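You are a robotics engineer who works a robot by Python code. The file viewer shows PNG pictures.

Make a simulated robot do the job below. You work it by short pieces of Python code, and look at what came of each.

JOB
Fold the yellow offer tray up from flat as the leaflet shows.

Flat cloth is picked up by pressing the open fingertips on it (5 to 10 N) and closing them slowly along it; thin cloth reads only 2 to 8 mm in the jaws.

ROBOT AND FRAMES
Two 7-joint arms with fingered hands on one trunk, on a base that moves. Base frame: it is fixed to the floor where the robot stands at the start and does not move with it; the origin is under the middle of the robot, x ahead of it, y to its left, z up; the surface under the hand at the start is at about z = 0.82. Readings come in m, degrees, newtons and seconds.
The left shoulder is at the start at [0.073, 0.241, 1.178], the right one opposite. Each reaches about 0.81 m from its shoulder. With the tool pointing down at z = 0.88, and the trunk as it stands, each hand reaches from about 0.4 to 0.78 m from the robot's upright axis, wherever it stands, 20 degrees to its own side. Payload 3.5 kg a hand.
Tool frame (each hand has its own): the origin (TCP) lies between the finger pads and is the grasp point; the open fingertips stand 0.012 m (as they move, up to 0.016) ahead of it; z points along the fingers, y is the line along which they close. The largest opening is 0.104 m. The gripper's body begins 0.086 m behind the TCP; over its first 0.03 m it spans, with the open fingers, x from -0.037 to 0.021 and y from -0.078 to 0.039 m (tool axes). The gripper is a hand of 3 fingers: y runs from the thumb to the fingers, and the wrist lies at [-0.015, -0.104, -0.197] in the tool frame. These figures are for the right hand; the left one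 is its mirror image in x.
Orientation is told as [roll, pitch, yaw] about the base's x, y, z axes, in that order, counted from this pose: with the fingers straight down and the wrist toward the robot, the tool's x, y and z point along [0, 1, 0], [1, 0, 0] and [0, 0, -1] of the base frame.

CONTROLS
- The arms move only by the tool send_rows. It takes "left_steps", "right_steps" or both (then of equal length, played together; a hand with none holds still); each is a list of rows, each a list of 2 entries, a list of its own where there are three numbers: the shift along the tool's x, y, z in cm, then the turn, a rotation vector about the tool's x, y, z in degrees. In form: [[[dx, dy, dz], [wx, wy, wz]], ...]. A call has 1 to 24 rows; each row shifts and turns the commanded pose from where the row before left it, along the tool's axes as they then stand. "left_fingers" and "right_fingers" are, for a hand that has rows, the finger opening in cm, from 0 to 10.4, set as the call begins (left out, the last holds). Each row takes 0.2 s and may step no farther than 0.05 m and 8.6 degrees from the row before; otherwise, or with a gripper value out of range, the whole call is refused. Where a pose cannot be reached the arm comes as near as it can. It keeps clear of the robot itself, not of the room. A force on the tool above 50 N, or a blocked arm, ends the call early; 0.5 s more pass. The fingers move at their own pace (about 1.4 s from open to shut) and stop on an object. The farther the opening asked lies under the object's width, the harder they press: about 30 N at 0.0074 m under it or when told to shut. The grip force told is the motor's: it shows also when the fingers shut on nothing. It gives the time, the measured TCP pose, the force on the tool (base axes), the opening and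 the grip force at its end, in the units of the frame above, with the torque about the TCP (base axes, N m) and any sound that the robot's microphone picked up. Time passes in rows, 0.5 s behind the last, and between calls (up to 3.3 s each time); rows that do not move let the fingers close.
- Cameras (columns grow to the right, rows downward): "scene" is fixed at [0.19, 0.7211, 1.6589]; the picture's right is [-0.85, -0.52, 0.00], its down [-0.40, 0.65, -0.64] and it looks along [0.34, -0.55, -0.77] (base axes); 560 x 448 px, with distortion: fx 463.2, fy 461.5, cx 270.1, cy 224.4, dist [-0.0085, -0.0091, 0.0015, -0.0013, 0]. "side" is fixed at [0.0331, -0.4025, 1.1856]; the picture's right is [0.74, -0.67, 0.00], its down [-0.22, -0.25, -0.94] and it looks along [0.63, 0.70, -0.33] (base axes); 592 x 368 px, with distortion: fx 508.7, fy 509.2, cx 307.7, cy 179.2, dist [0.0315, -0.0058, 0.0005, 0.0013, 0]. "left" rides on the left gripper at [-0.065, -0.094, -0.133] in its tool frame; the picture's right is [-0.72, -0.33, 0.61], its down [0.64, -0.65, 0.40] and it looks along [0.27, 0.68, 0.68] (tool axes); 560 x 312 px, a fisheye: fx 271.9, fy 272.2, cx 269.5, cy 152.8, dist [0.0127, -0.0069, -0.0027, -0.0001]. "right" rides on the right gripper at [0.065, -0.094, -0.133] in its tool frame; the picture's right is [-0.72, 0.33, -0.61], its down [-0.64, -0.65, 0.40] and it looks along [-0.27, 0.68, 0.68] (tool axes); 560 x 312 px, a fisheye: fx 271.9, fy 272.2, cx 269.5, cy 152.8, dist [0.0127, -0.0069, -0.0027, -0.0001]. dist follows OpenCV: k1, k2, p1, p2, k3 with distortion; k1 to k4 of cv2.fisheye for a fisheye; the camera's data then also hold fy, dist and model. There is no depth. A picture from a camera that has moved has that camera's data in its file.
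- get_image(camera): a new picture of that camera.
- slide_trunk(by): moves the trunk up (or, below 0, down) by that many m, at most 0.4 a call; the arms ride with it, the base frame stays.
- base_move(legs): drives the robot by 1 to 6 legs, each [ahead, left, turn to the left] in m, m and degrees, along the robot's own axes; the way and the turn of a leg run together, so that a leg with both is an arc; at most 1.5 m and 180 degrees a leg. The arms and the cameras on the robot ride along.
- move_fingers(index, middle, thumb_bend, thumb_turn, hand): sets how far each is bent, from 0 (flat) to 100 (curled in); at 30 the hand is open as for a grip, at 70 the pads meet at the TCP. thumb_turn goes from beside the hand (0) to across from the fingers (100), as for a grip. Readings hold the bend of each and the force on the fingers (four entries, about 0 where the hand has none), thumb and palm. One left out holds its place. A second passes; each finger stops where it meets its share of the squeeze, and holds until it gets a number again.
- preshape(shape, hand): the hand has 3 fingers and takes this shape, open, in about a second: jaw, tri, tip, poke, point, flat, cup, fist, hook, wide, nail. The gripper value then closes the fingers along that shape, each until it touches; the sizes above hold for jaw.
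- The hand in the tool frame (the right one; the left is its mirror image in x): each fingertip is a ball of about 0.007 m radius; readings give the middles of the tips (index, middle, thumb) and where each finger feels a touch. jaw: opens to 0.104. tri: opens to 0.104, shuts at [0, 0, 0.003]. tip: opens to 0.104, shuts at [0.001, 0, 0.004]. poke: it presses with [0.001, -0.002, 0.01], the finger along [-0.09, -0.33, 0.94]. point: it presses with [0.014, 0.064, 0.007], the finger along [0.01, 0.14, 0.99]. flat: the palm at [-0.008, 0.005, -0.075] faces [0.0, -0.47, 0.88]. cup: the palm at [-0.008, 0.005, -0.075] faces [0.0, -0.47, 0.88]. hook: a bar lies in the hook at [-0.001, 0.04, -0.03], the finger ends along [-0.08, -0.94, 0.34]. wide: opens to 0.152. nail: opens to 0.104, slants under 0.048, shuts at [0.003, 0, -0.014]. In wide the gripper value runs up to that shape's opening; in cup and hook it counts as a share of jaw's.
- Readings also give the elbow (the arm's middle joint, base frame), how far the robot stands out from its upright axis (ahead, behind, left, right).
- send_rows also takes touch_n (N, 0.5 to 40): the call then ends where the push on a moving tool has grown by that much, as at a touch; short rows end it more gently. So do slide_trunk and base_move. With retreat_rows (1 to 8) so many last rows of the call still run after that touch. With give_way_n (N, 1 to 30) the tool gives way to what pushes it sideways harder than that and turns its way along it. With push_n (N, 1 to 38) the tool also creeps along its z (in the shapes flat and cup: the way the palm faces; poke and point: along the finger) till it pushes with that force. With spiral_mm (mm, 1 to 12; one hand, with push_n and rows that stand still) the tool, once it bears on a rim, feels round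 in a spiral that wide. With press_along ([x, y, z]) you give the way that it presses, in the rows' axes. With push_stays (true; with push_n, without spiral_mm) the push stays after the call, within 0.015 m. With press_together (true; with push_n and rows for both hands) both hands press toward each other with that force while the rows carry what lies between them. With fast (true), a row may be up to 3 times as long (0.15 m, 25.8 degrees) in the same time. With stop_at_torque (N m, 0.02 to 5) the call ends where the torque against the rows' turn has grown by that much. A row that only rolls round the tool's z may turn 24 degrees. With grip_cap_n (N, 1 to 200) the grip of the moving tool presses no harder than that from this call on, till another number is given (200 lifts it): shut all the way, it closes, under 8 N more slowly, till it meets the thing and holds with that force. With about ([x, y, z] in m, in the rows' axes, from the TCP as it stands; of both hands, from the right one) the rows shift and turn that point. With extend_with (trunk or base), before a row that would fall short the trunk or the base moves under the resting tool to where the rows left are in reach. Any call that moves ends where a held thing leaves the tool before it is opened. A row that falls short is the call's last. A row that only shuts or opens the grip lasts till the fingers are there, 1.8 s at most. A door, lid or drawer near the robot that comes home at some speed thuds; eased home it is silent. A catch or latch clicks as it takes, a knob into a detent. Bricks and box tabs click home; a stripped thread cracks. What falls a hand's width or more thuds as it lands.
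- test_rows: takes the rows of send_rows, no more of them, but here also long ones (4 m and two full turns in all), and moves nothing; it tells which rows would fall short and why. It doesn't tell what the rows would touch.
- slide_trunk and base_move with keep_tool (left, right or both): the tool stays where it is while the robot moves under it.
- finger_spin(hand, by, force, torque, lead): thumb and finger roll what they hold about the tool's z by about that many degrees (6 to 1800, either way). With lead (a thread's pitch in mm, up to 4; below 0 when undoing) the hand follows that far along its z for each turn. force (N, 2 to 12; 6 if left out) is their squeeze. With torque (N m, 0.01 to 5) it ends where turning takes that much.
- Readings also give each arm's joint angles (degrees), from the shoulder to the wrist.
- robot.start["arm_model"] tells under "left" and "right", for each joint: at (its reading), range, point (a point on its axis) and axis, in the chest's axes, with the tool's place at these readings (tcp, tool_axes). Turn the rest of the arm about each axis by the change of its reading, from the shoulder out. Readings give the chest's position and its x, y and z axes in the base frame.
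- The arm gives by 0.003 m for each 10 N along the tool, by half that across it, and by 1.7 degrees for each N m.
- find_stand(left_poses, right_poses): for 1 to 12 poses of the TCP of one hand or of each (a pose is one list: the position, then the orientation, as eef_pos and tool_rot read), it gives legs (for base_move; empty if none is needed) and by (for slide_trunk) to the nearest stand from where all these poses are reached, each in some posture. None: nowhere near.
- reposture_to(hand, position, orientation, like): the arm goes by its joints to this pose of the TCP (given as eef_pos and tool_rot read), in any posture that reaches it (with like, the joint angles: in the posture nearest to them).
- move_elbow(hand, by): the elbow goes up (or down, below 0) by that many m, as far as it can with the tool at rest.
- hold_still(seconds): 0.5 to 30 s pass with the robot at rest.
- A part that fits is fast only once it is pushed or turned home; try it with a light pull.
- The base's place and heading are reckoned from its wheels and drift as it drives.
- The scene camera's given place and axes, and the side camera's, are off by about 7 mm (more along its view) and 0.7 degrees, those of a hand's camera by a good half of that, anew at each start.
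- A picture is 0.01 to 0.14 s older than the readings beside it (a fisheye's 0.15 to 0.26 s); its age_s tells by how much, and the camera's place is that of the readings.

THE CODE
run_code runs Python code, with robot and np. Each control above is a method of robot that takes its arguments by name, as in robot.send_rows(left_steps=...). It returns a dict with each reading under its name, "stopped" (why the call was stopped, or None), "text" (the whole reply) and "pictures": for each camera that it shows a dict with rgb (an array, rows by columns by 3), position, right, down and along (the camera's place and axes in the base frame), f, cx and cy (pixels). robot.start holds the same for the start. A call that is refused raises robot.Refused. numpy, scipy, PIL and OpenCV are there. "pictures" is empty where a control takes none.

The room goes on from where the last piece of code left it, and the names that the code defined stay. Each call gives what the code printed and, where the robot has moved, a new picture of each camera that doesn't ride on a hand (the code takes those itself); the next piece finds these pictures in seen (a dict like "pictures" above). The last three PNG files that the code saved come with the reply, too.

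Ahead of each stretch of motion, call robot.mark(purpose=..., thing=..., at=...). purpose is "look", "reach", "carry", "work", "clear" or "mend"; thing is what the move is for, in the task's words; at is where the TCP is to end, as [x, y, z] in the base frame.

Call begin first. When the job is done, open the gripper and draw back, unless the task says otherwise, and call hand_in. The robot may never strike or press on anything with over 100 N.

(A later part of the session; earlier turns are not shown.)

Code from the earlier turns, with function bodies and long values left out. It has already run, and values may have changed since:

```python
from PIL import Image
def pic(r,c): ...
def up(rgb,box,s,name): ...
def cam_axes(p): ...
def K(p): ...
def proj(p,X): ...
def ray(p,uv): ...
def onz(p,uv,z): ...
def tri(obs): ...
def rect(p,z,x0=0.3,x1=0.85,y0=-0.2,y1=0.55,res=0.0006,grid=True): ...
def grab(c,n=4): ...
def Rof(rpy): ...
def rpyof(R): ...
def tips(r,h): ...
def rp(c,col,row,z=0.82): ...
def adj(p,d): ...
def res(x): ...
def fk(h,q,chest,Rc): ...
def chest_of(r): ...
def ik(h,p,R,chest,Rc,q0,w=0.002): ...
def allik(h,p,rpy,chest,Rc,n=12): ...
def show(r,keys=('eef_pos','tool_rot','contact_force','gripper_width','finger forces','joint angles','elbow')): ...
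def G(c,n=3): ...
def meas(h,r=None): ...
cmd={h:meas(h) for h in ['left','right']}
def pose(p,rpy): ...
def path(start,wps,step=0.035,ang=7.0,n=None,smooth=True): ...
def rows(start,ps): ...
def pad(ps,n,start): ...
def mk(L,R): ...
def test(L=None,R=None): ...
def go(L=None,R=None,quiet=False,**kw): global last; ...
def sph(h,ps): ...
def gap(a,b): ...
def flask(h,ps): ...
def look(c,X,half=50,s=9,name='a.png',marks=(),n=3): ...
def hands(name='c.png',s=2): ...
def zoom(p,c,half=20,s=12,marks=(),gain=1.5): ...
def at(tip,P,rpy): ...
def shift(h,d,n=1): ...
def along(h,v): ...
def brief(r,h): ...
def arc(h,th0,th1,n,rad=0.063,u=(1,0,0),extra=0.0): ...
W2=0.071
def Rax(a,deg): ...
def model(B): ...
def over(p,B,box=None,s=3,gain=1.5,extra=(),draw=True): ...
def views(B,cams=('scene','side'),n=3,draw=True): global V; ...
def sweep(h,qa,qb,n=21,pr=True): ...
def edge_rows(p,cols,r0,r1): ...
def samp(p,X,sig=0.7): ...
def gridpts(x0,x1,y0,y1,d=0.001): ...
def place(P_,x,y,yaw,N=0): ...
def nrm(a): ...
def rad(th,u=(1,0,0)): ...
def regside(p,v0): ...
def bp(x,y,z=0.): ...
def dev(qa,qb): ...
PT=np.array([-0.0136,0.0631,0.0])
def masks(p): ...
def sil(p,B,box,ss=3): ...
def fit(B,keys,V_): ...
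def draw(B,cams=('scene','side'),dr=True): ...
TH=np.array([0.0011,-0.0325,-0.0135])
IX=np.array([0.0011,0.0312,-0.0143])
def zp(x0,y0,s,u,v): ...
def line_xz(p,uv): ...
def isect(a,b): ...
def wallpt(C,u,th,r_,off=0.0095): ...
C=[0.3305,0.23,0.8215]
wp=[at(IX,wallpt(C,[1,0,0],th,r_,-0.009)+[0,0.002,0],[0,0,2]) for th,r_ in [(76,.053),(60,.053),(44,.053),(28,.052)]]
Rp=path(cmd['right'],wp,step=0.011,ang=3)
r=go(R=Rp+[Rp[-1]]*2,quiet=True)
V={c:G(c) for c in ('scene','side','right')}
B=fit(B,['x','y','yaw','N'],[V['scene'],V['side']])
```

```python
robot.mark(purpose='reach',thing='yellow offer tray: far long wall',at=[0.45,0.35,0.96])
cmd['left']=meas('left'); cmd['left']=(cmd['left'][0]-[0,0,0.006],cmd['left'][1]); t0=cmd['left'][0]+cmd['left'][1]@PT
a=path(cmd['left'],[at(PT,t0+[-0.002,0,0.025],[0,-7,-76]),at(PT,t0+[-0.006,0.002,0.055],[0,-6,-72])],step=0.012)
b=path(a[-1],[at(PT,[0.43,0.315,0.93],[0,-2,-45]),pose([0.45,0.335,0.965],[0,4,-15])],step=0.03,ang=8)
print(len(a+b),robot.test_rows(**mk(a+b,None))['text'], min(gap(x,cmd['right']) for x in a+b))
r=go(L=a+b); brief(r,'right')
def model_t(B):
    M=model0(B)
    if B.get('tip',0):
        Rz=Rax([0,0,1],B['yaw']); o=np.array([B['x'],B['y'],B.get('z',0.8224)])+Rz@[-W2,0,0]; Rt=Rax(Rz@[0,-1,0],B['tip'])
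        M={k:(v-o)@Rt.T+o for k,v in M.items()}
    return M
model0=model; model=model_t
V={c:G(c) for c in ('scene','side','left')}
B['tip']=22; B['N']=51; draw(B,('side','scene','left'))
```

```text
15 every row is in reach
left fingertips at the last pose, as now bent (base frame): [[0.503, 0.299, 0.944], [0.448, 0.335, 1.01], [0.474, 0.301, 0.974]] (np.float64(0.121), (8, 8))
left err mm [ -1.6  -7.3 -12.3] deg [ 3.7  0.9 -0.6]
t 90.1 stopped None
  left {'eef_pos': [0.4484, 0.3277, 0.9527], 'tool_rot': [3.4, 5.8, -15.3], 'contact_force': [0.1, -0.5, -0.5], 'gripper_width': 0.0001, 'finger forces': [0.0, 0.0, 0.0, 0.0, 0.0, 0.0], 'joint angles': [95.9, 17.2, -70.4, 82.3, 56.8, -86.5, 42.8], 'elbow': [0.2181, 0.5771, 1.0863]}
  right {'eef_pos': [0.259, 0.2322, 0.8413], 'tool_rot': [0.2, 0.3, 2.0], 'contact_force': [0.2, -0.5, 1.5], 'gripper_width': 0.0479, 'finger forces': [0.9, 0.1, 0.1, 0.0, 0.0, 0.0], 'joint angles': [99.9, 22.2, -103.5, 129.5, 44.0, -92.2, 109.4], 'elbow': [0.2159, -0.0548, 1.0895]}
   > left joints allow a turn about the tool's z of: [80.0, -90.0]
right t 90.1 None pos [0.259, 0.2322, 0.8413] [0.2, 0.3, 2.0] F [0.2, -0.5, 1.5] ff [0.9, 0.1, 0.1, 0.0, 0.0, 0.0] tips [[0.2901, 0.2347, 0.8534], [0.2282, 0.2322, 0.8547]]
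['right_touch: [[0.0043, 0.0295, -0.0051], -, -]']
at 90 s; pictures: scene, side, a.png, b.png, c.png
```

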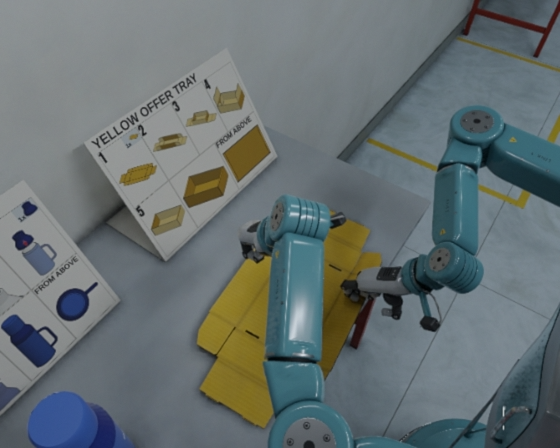

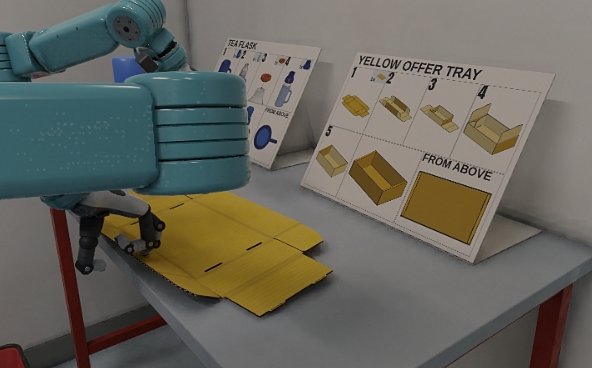

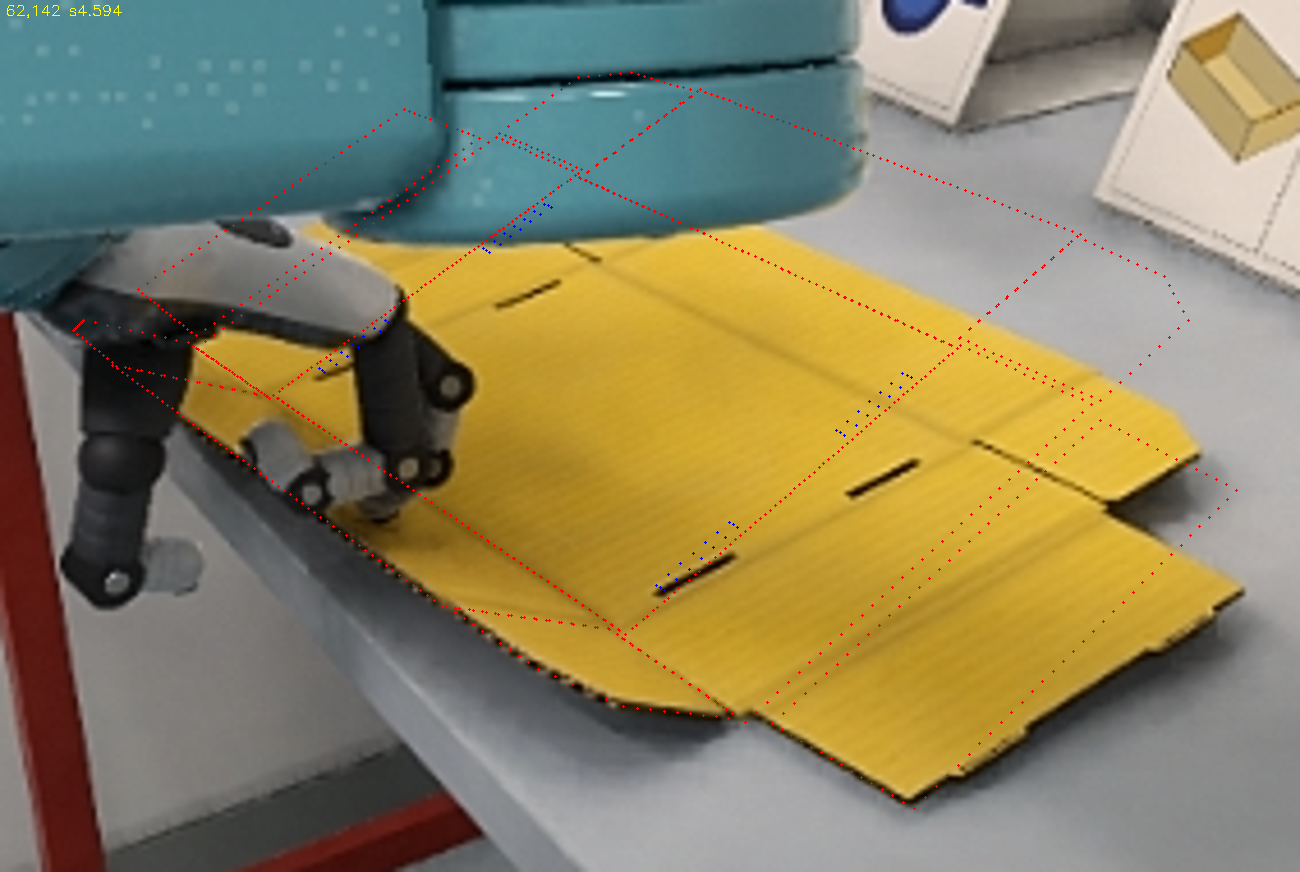

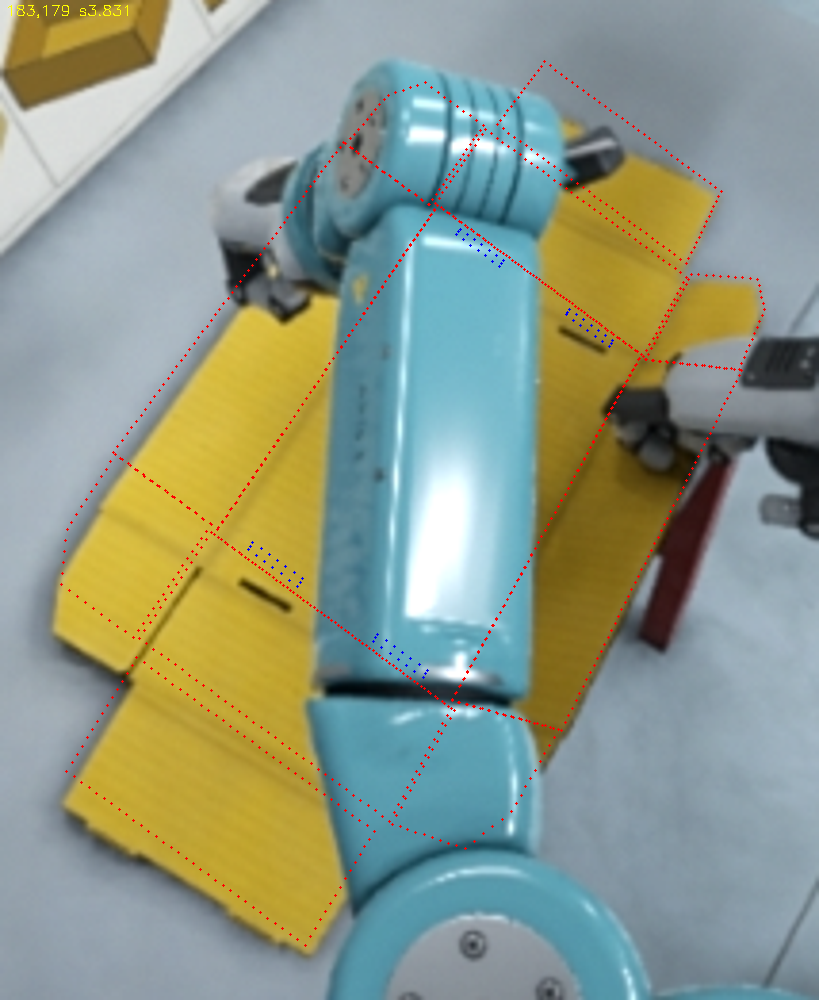

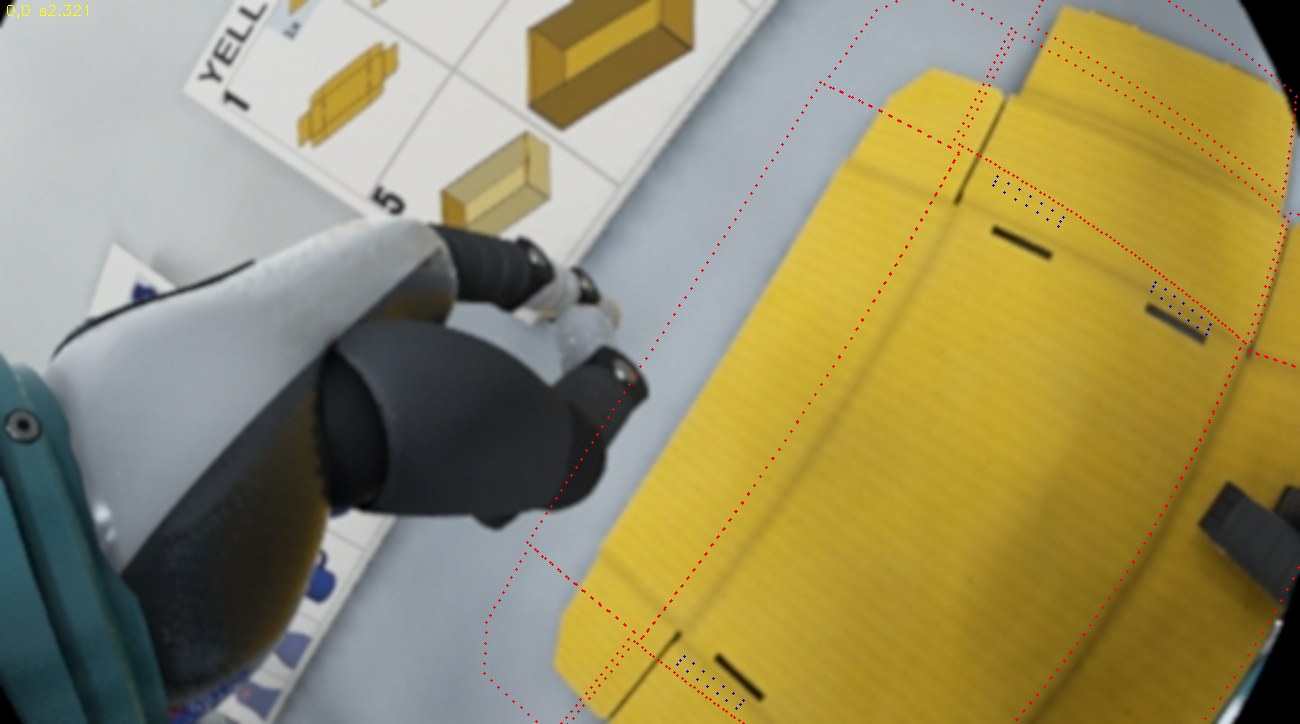

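```python
B['tip']=6;B['N']=35
B=fit(B,['x','y','yaw','tip','N'],[V['scene'],V['side']]); draw(B,('side','scene','left'))
print(model(B)['F'])
```

```text
{'x': 0.3954, 'y': 0.2826, 'yaw': 2.6654, 'N': 34.128, 'NR': 0, 'NL': 0, 'tip': 4.7546} 7123
[[0.47116899 0.1713031  0.83417013]
 [0.53418292 0.17423662 0.83941695]
 [0.52351508 0.40338844 0.83941695]
 [0.46050115 0.40045492 0.83417013]]
at 90 s; pictures: a.png, b.png, c.png
```

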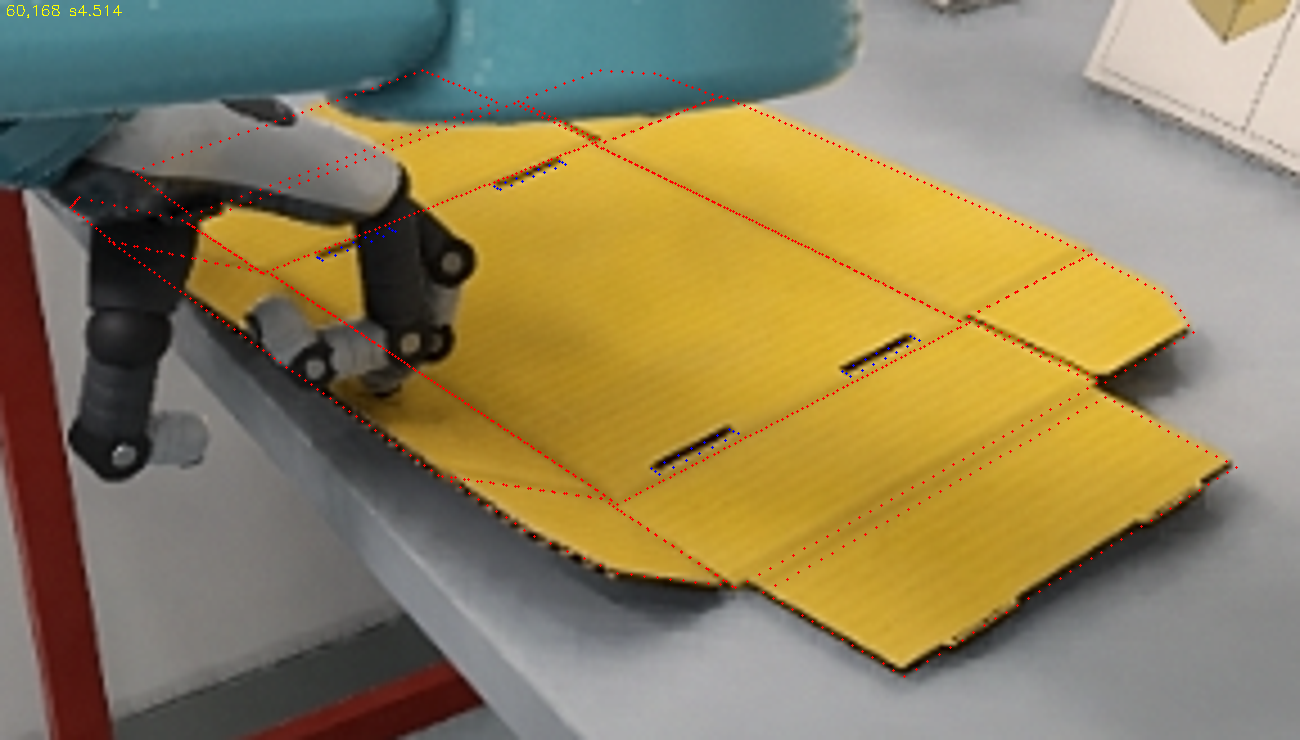

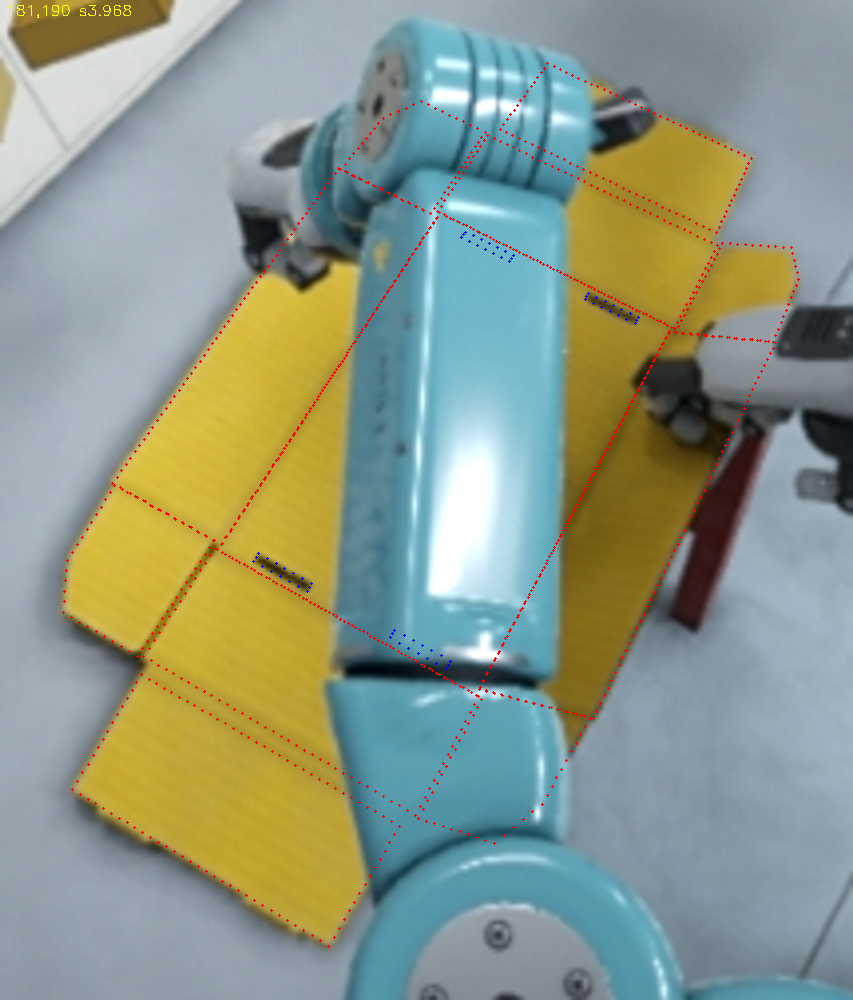

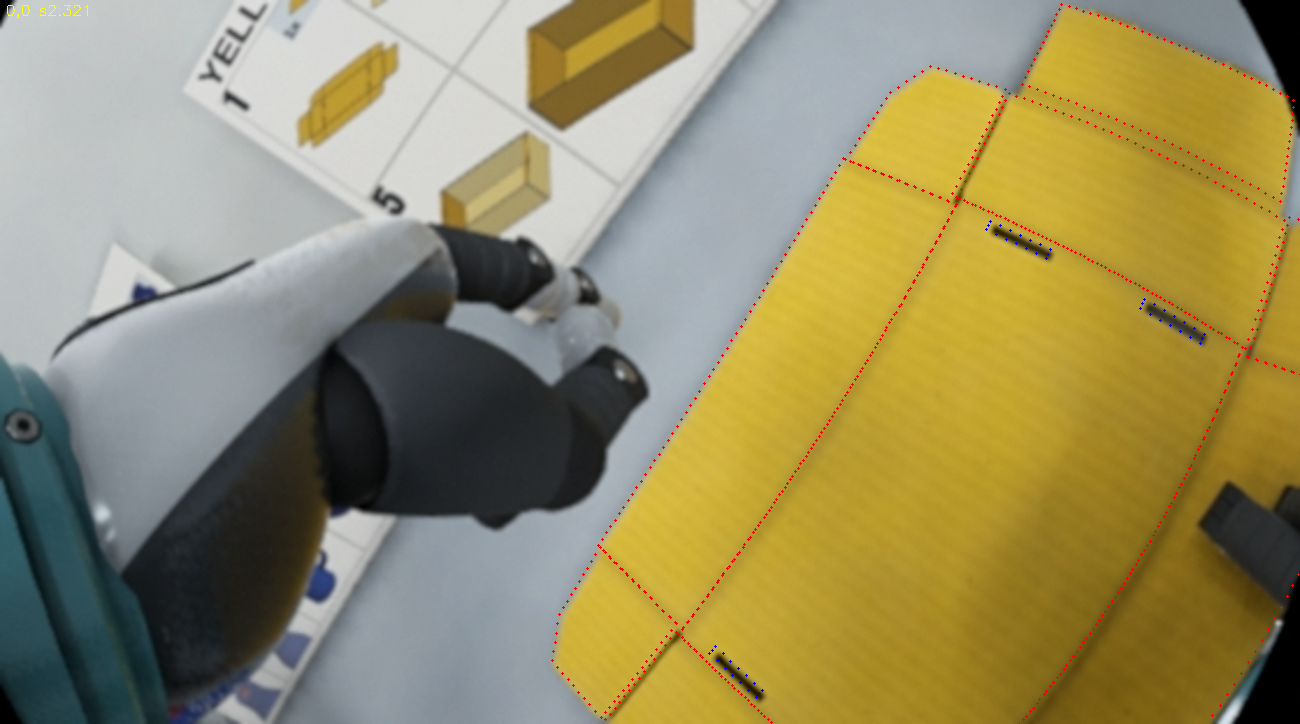

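```python
r=robot.preshape(shape='nail',hand='left'); last=r
cmd['left']=meas('left'); ch,Rc=chest_of(last)
IXL=np.array([-0.0011,0.0312,-0.0143]); THL=np.array([-0.0011,-0.0325,-0.0135])
for y,pt,yw in [(0.325,13,0),(0.335,13,-5),(0.335,16,-5)]:
    tg=at(IXL,[0.538,y,0.859],[0,pt,yw]); q,e1,e2=ik('left',tg[0],tg[1],ch,Rc,np.array(last['left_joint angles'])); print(np.round(q),round(e1,4))
Lp=path(cmd['left'],[at(IXL,[0.535,0.335,0.915],[0,11,-5]),at(IXL,[0.540,0.335,0.858],[0,13,-2])],step=0.02)
Rp=path(cmd['right'],[at(IX,wallpt(C,[1,0,0],19,.052,-0.009)+[0,0.002,0],[0,0,2])],n=4)
print(robot.test_rows(**mk(Lp,Rp))['text'])
```

```text
[ 91.   4. -73.  50.  54. -77.  43.] 0.0
[ 90.   7. -72.  52.  56. -76.  38.] 0.0
[ 91.   4. -71.  45.  58. -77.  34.] 0.0
every row is in reach
left fingertips at the last pose, as now bent (base frame): [[0.56, 0.335, 0.836], [0.512, 0.346, 0.898], [0.45, 0.338, 0.86]]
right fingertips at the last pose, as now bent (base frame): [[0.284, 0.232, 0.847], [0.249, 0.221, 0.88], [0.222, 0.23, 0.847]]
at 91 s; pictures: scene, side
```

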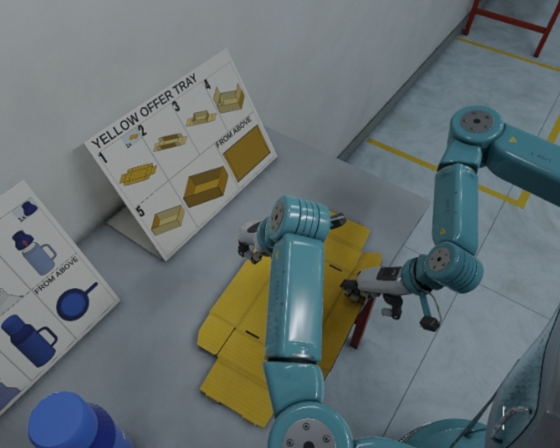

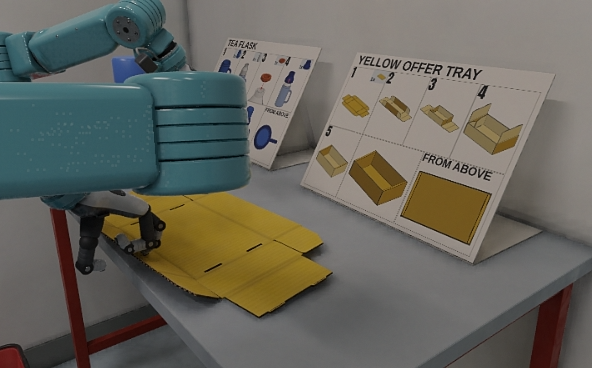

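```python
robot.mark(purpose='reach',thing='yellow offer tray: far long wall',at=[0.515,0.333,0.85])
Lp=path(cmd['left'],[at(IXL,[0.53,0.333,0.915],[0,13,-5]),at(IXL,[0.541,0.333,0.866],[0,17,1])],step=0.02)
Rp=path(cmd['right'],[at(IX,wallpt(C,[1,0,0],21,.052,-0.009)+[0,0.002,0],[0,0,2])],n=5)
r=go(Lp,Rp,left_fingers=4.8); print(tips(r,'left'),r['left_fingertips'])
V={c:G(c) for c in ('scene','side','left')}
B['tip']=11;B['N']=33
B=fit(B,['x','y','yaw','tip','N'],[V['scene'],V['side']]); draw(B,('side','scene','left'))
print(model(B)['F'])
```

```text
left err mm [-2.6  0.3  1.3] deg [ 0.2 -0.1  0.2]
right err mm [-2.3  0.8 -0.6] deg [ 0.2  0.3 -0. ]
t 93.6 stopped None
  left {'eef_pos': [0.5044, 0.3338, 0.8627], 'tool_rot': [0.2, 16.9, 1.3], 'contact_force': [0.6, -0.5, 0.0], 'gripper_width': 0.048, 'finger forces': [0.0, 0.1, 0.0, 0.0, 0.0, 0.0], 'joint angles': [92.6, 1.2, -70.3, 41.3, 56.3, -79.4, 38.8], 'elbow': [0.2253, 0.4915, 1.0649]}
  right {'eef_pos': [0.2517, 0.2306, 0.8336], 'tool_rot': [0.2, 0.3, 2.0], 'contact_force': [-0.7, -0.4, 1.3], 'gripper_width': 0.0475, 'finger forces': [0.9, 0.0, 0.0, 0.0, 0.0, 0.1], 'joint angles': [98.9, 22.0, -104.2, 130.2, 42.7, -92.7, 110.4], 'elbow': [0.2216, -0.0554, 1.0862]}
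   > left joints allow a turn about the tool's z of: [40.0, -20.0]
   > right joints allow a turn about the tool's z of: [70.0, -70.0]
[[0.53824078 0.33351882 0.86705113]
 [0.51381357 0.34265453 0.90809672]
 [0.47798003 0.33145358 0.88463512]] [[-0.001, 0.0311, -0.014], [0.0088, -0.004, -0.0462], [-0.0017, -0.0317, -0.0133]]
{'x': 0.3923, 'y': 0.2817, 'yaw': 1.8903, 'N': 37.1033, 'NR': 0, 'NL': 0, 'tip': 14.79} 7081
[[0.46234266 0.16924923 0.85864934]
 [0.5235121  0.17126806 0.87480837]
 [0.51594512 0.40054323 0.87480837]
 [0.45477568 0.3985244  0.85864934]]
at 94 s; pictures: scene, side, a.png, b.png, c.png
```

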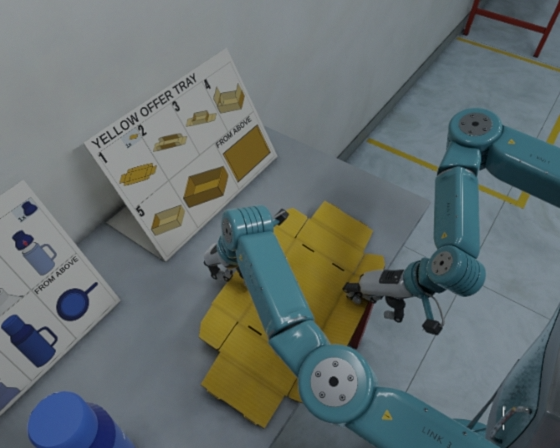

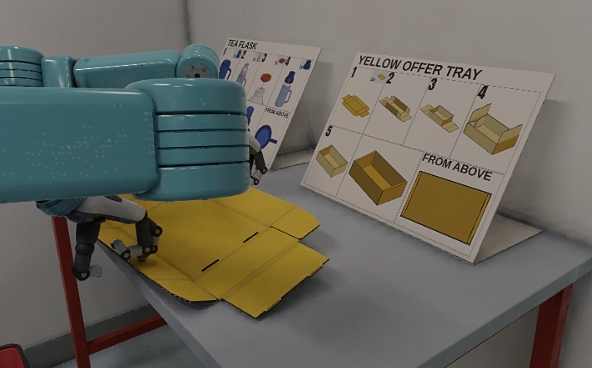

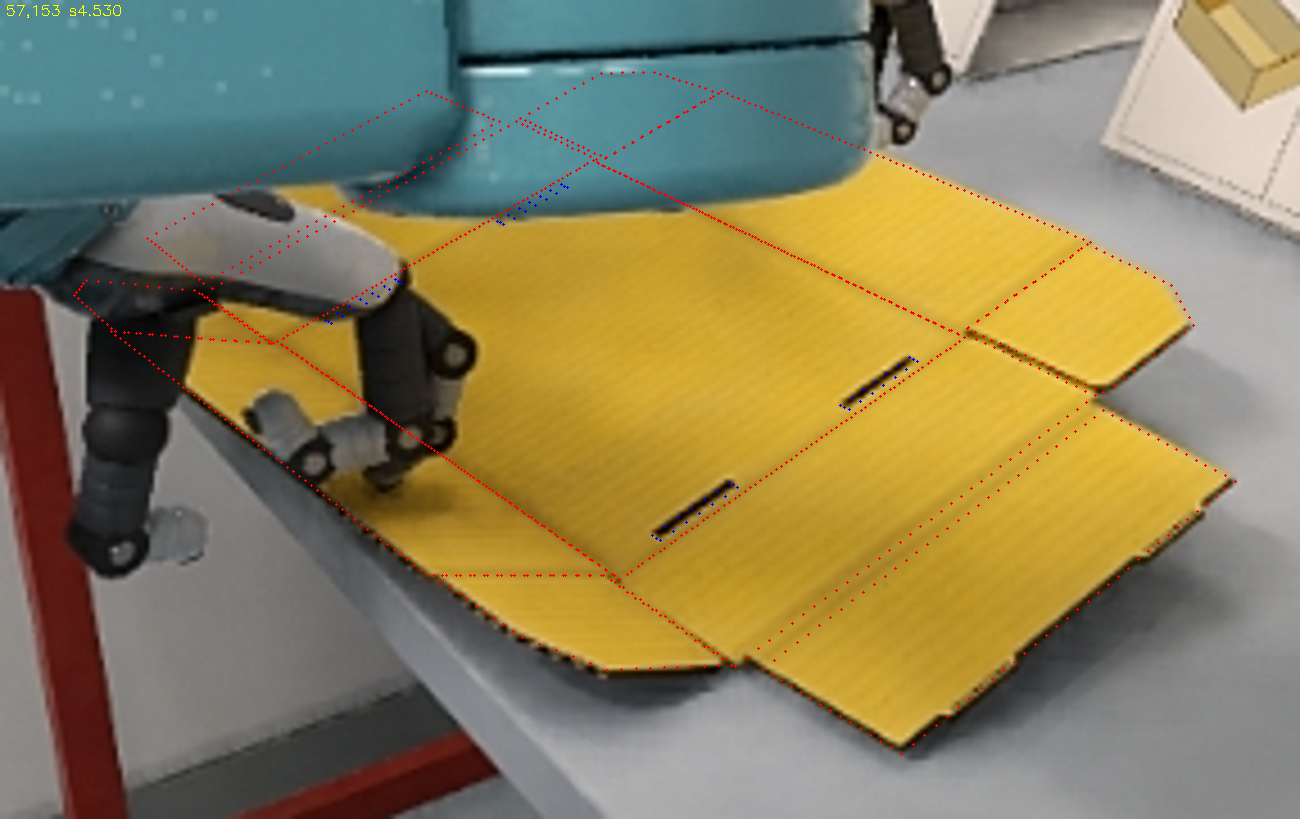

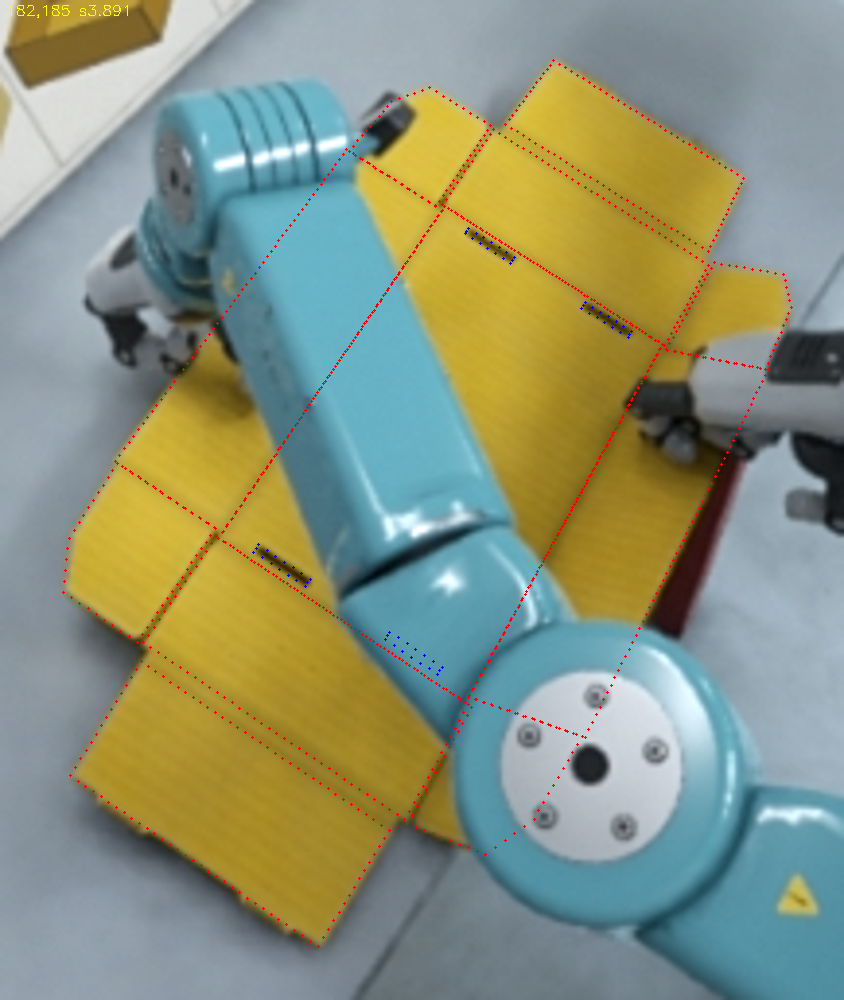

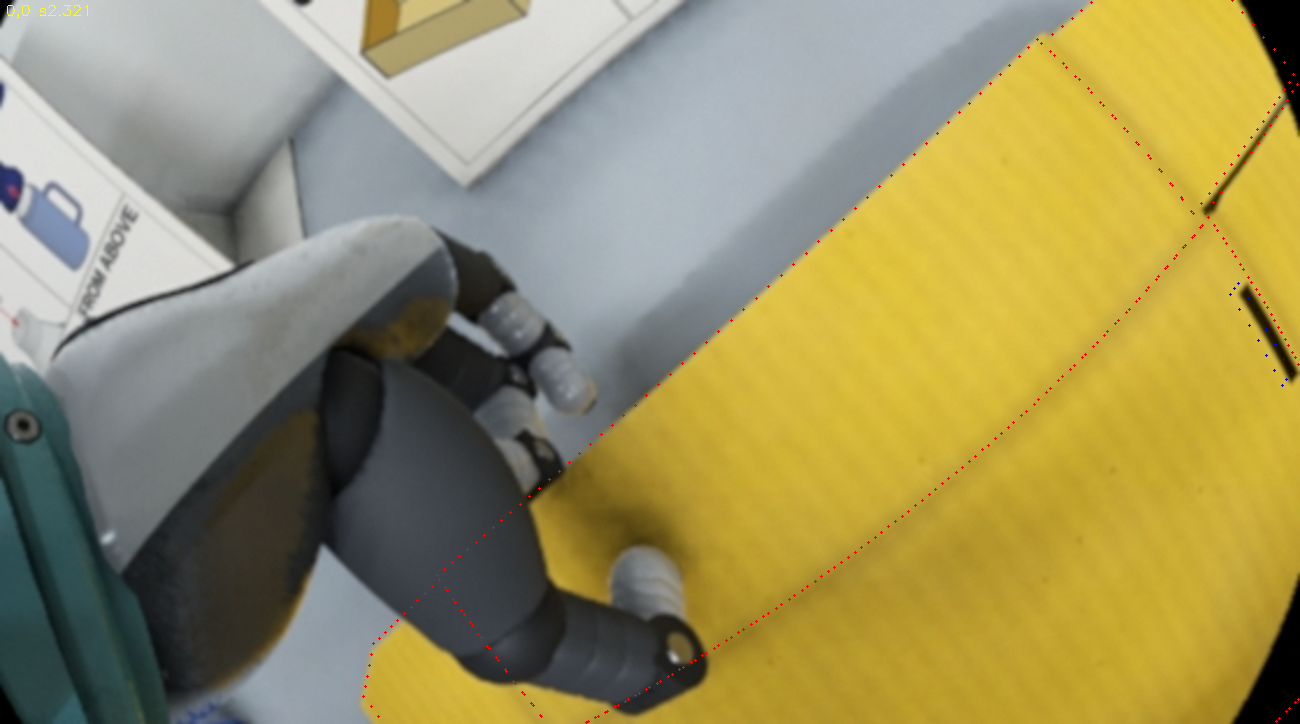

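```python
cmd['left']=meas('left'); cmd['right']=meas('right')
robot.mark(purpose='reach',thing='yellow offer tray: far long wall',at=[0.476,0.33,0.856])
Lp=path(cmd['left'],[at(IXL,[0.528,0.328,0.8605],[0,17,-4]),at(IXL,[0.5095,0.322,0.860],[0,17,-10])],step=0.01,ang=5)
r=go(Lp,quiet=True); brief(r,'left')
V={c:G(c) for c in ('scene','side','left')}; draw(B,('side','left'))
PR=np.array([0.0136,0.0631,0.0])
HR=at(PR,bp(-0.016,-0.035,0.828),[0,-5,80]); print(HR[0])
Cf=bp(0.071,0.04,0.8215)
for th,pt in [(20,17),(50,8),(90,2),(135,0)]: print(gap(at(IXL,wallpt(Cf,[-1,0,0],th,.052),[0,pt,-10]),HR))
```

```text
left t 94.9 None pos [0.4757, 0.33, 0.8538] [0.0, 17.1, -10.1] F [-0.1, 0.1, -0.4] ff [0.3, 0.4, 0.1, 0.0, 0.0, 0.0] tips [[0.5088, 0.3231, 0.858], [0.4494, 0.333, 0.8758]]
['left_touch: [[-0.0009, 0.0291, -0.0201], [0.0118, 0.0259, -0.0227], -]', 'right_touch: [[0.0033, 0.028, -0.006], -, -]']
[0.3799411  0.18192475 0.82250047]
(np.float64(0.059), (5, 0))
(np.float64(0.064), (5, 0))
(np.float64(0.081), (5, 0))
(np.float64(0.089), (9, 8))
at 95 s; pictures: scene, side, a.png, b.png
```

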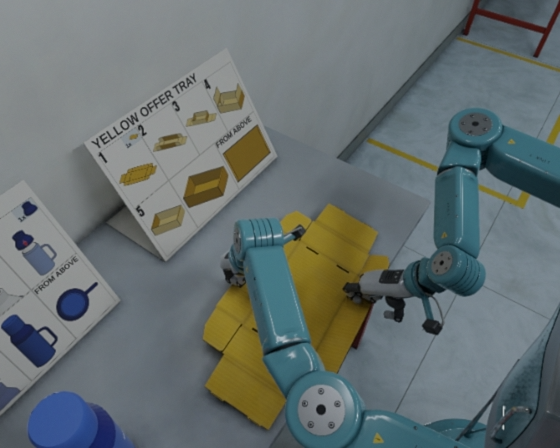

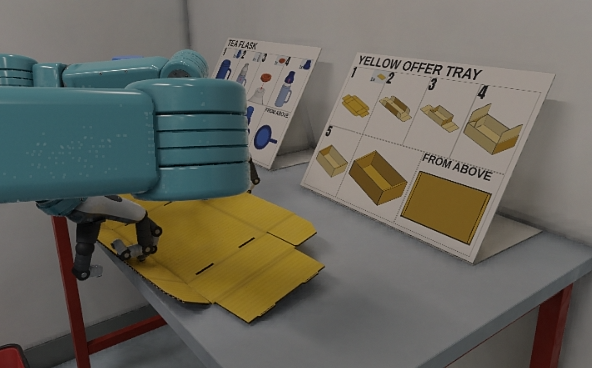

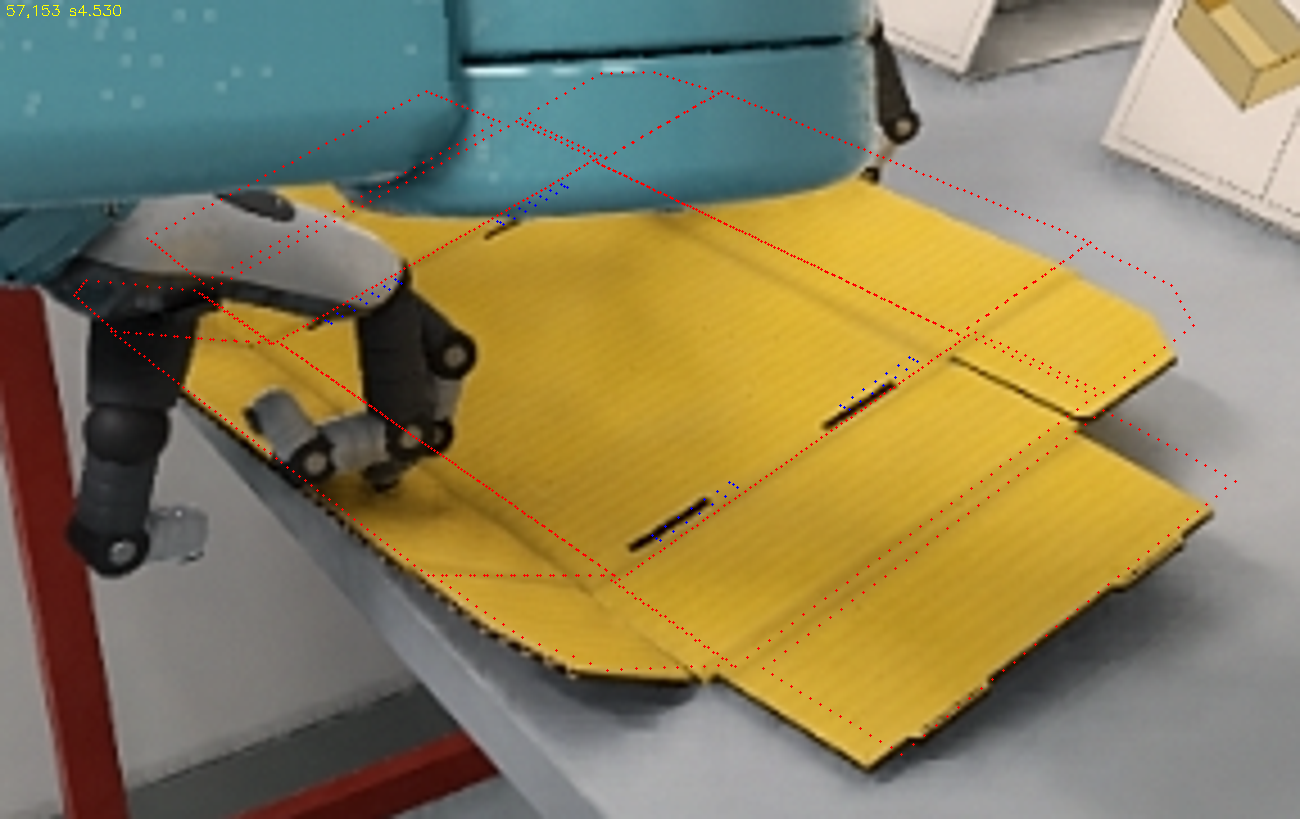

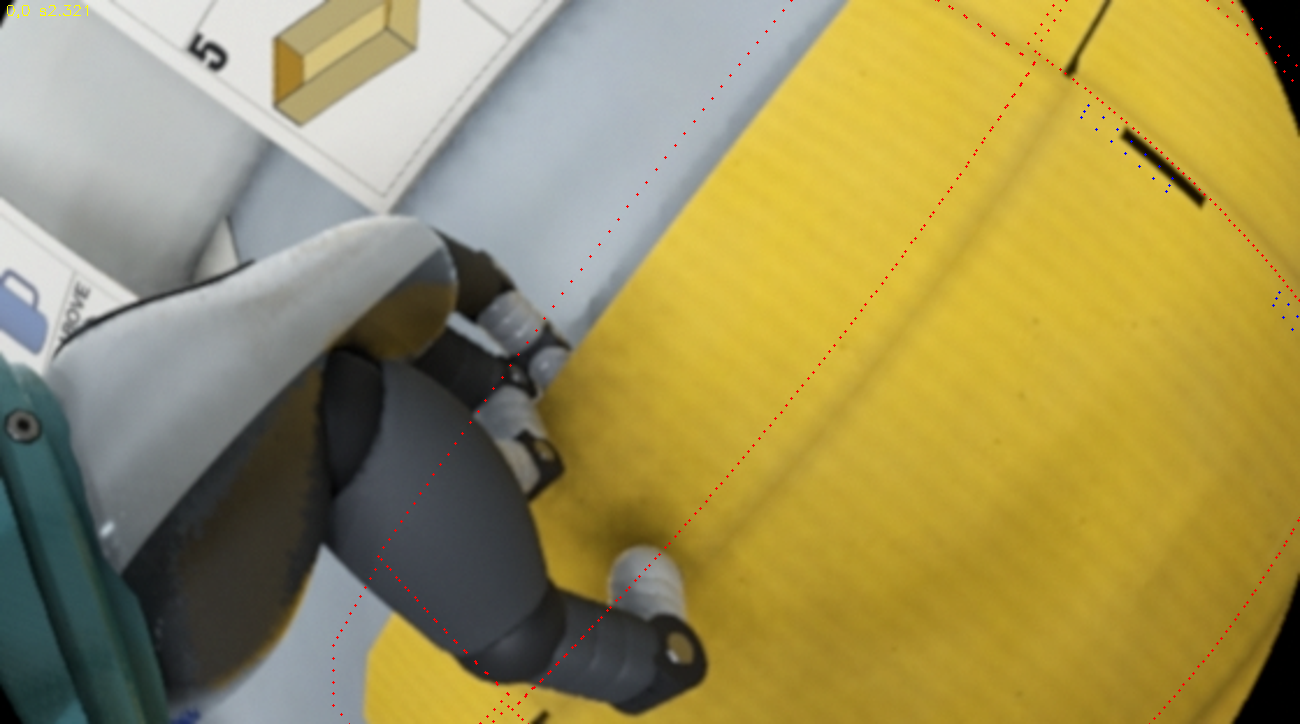

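```python
r=robot.move_fingers(middle=100,hand='left'); last=r; brief(r,'left'); print(r['left_fingertips'],r['left_bend'])
V={c:G(c) for c in ('scene','side','left')}
B['x']-=0.008;B['tip']=13
B=fit(B,['x','y','yaw','tip','N'],[V['scene'],V['side']]); draw(B,('side','left'))
print(model(B)['F'])
Image.fromarray(zoom(V['left'],proj(V['left'],tips(r,'left')[0]),50,9,marks=proj(V['left'],tips(r,'left')))).save('c.png')
```

```text
left t 95.8 None pos [0.4756, 0.3301, 0.8539] [0.0, 17.2, -10.1] F [0.2, 0.1, -0.4] ff [0.1, 0.0, 0.0, 0.1, 0.0, 0.1] tips [[0.5087, 0.3232, 0.8581], [0.4494, 0.333, 0.876]]
['right_touch: [[0.0042, 0.0294, -0.0052], -, -]']
[[-0.001, 0.0311, -0.014], [0.0105, -0.0075, -0.0585], [-0.0017, -0.0317, -0.0133]] [60.0, 100.0, 38.0, 100.0]
{'x': 0.3812, 'y': 0.2791, 'yaw': 1.5647, 'N': 40.8026, 'NR': 0, 'NL': 0, 'tip': 12.0161} 6994
[[0.45219532 0.16629652 0.85196249]
 [0.51408527 0.1679871  0.8651407 ]
 [0.50782133 0.39730157 0.8651407 ]
 [0.44593137 0.39561098 0.85196249]]
at 96 s; pictures: scene, side, a.png, b.png, c.png
```

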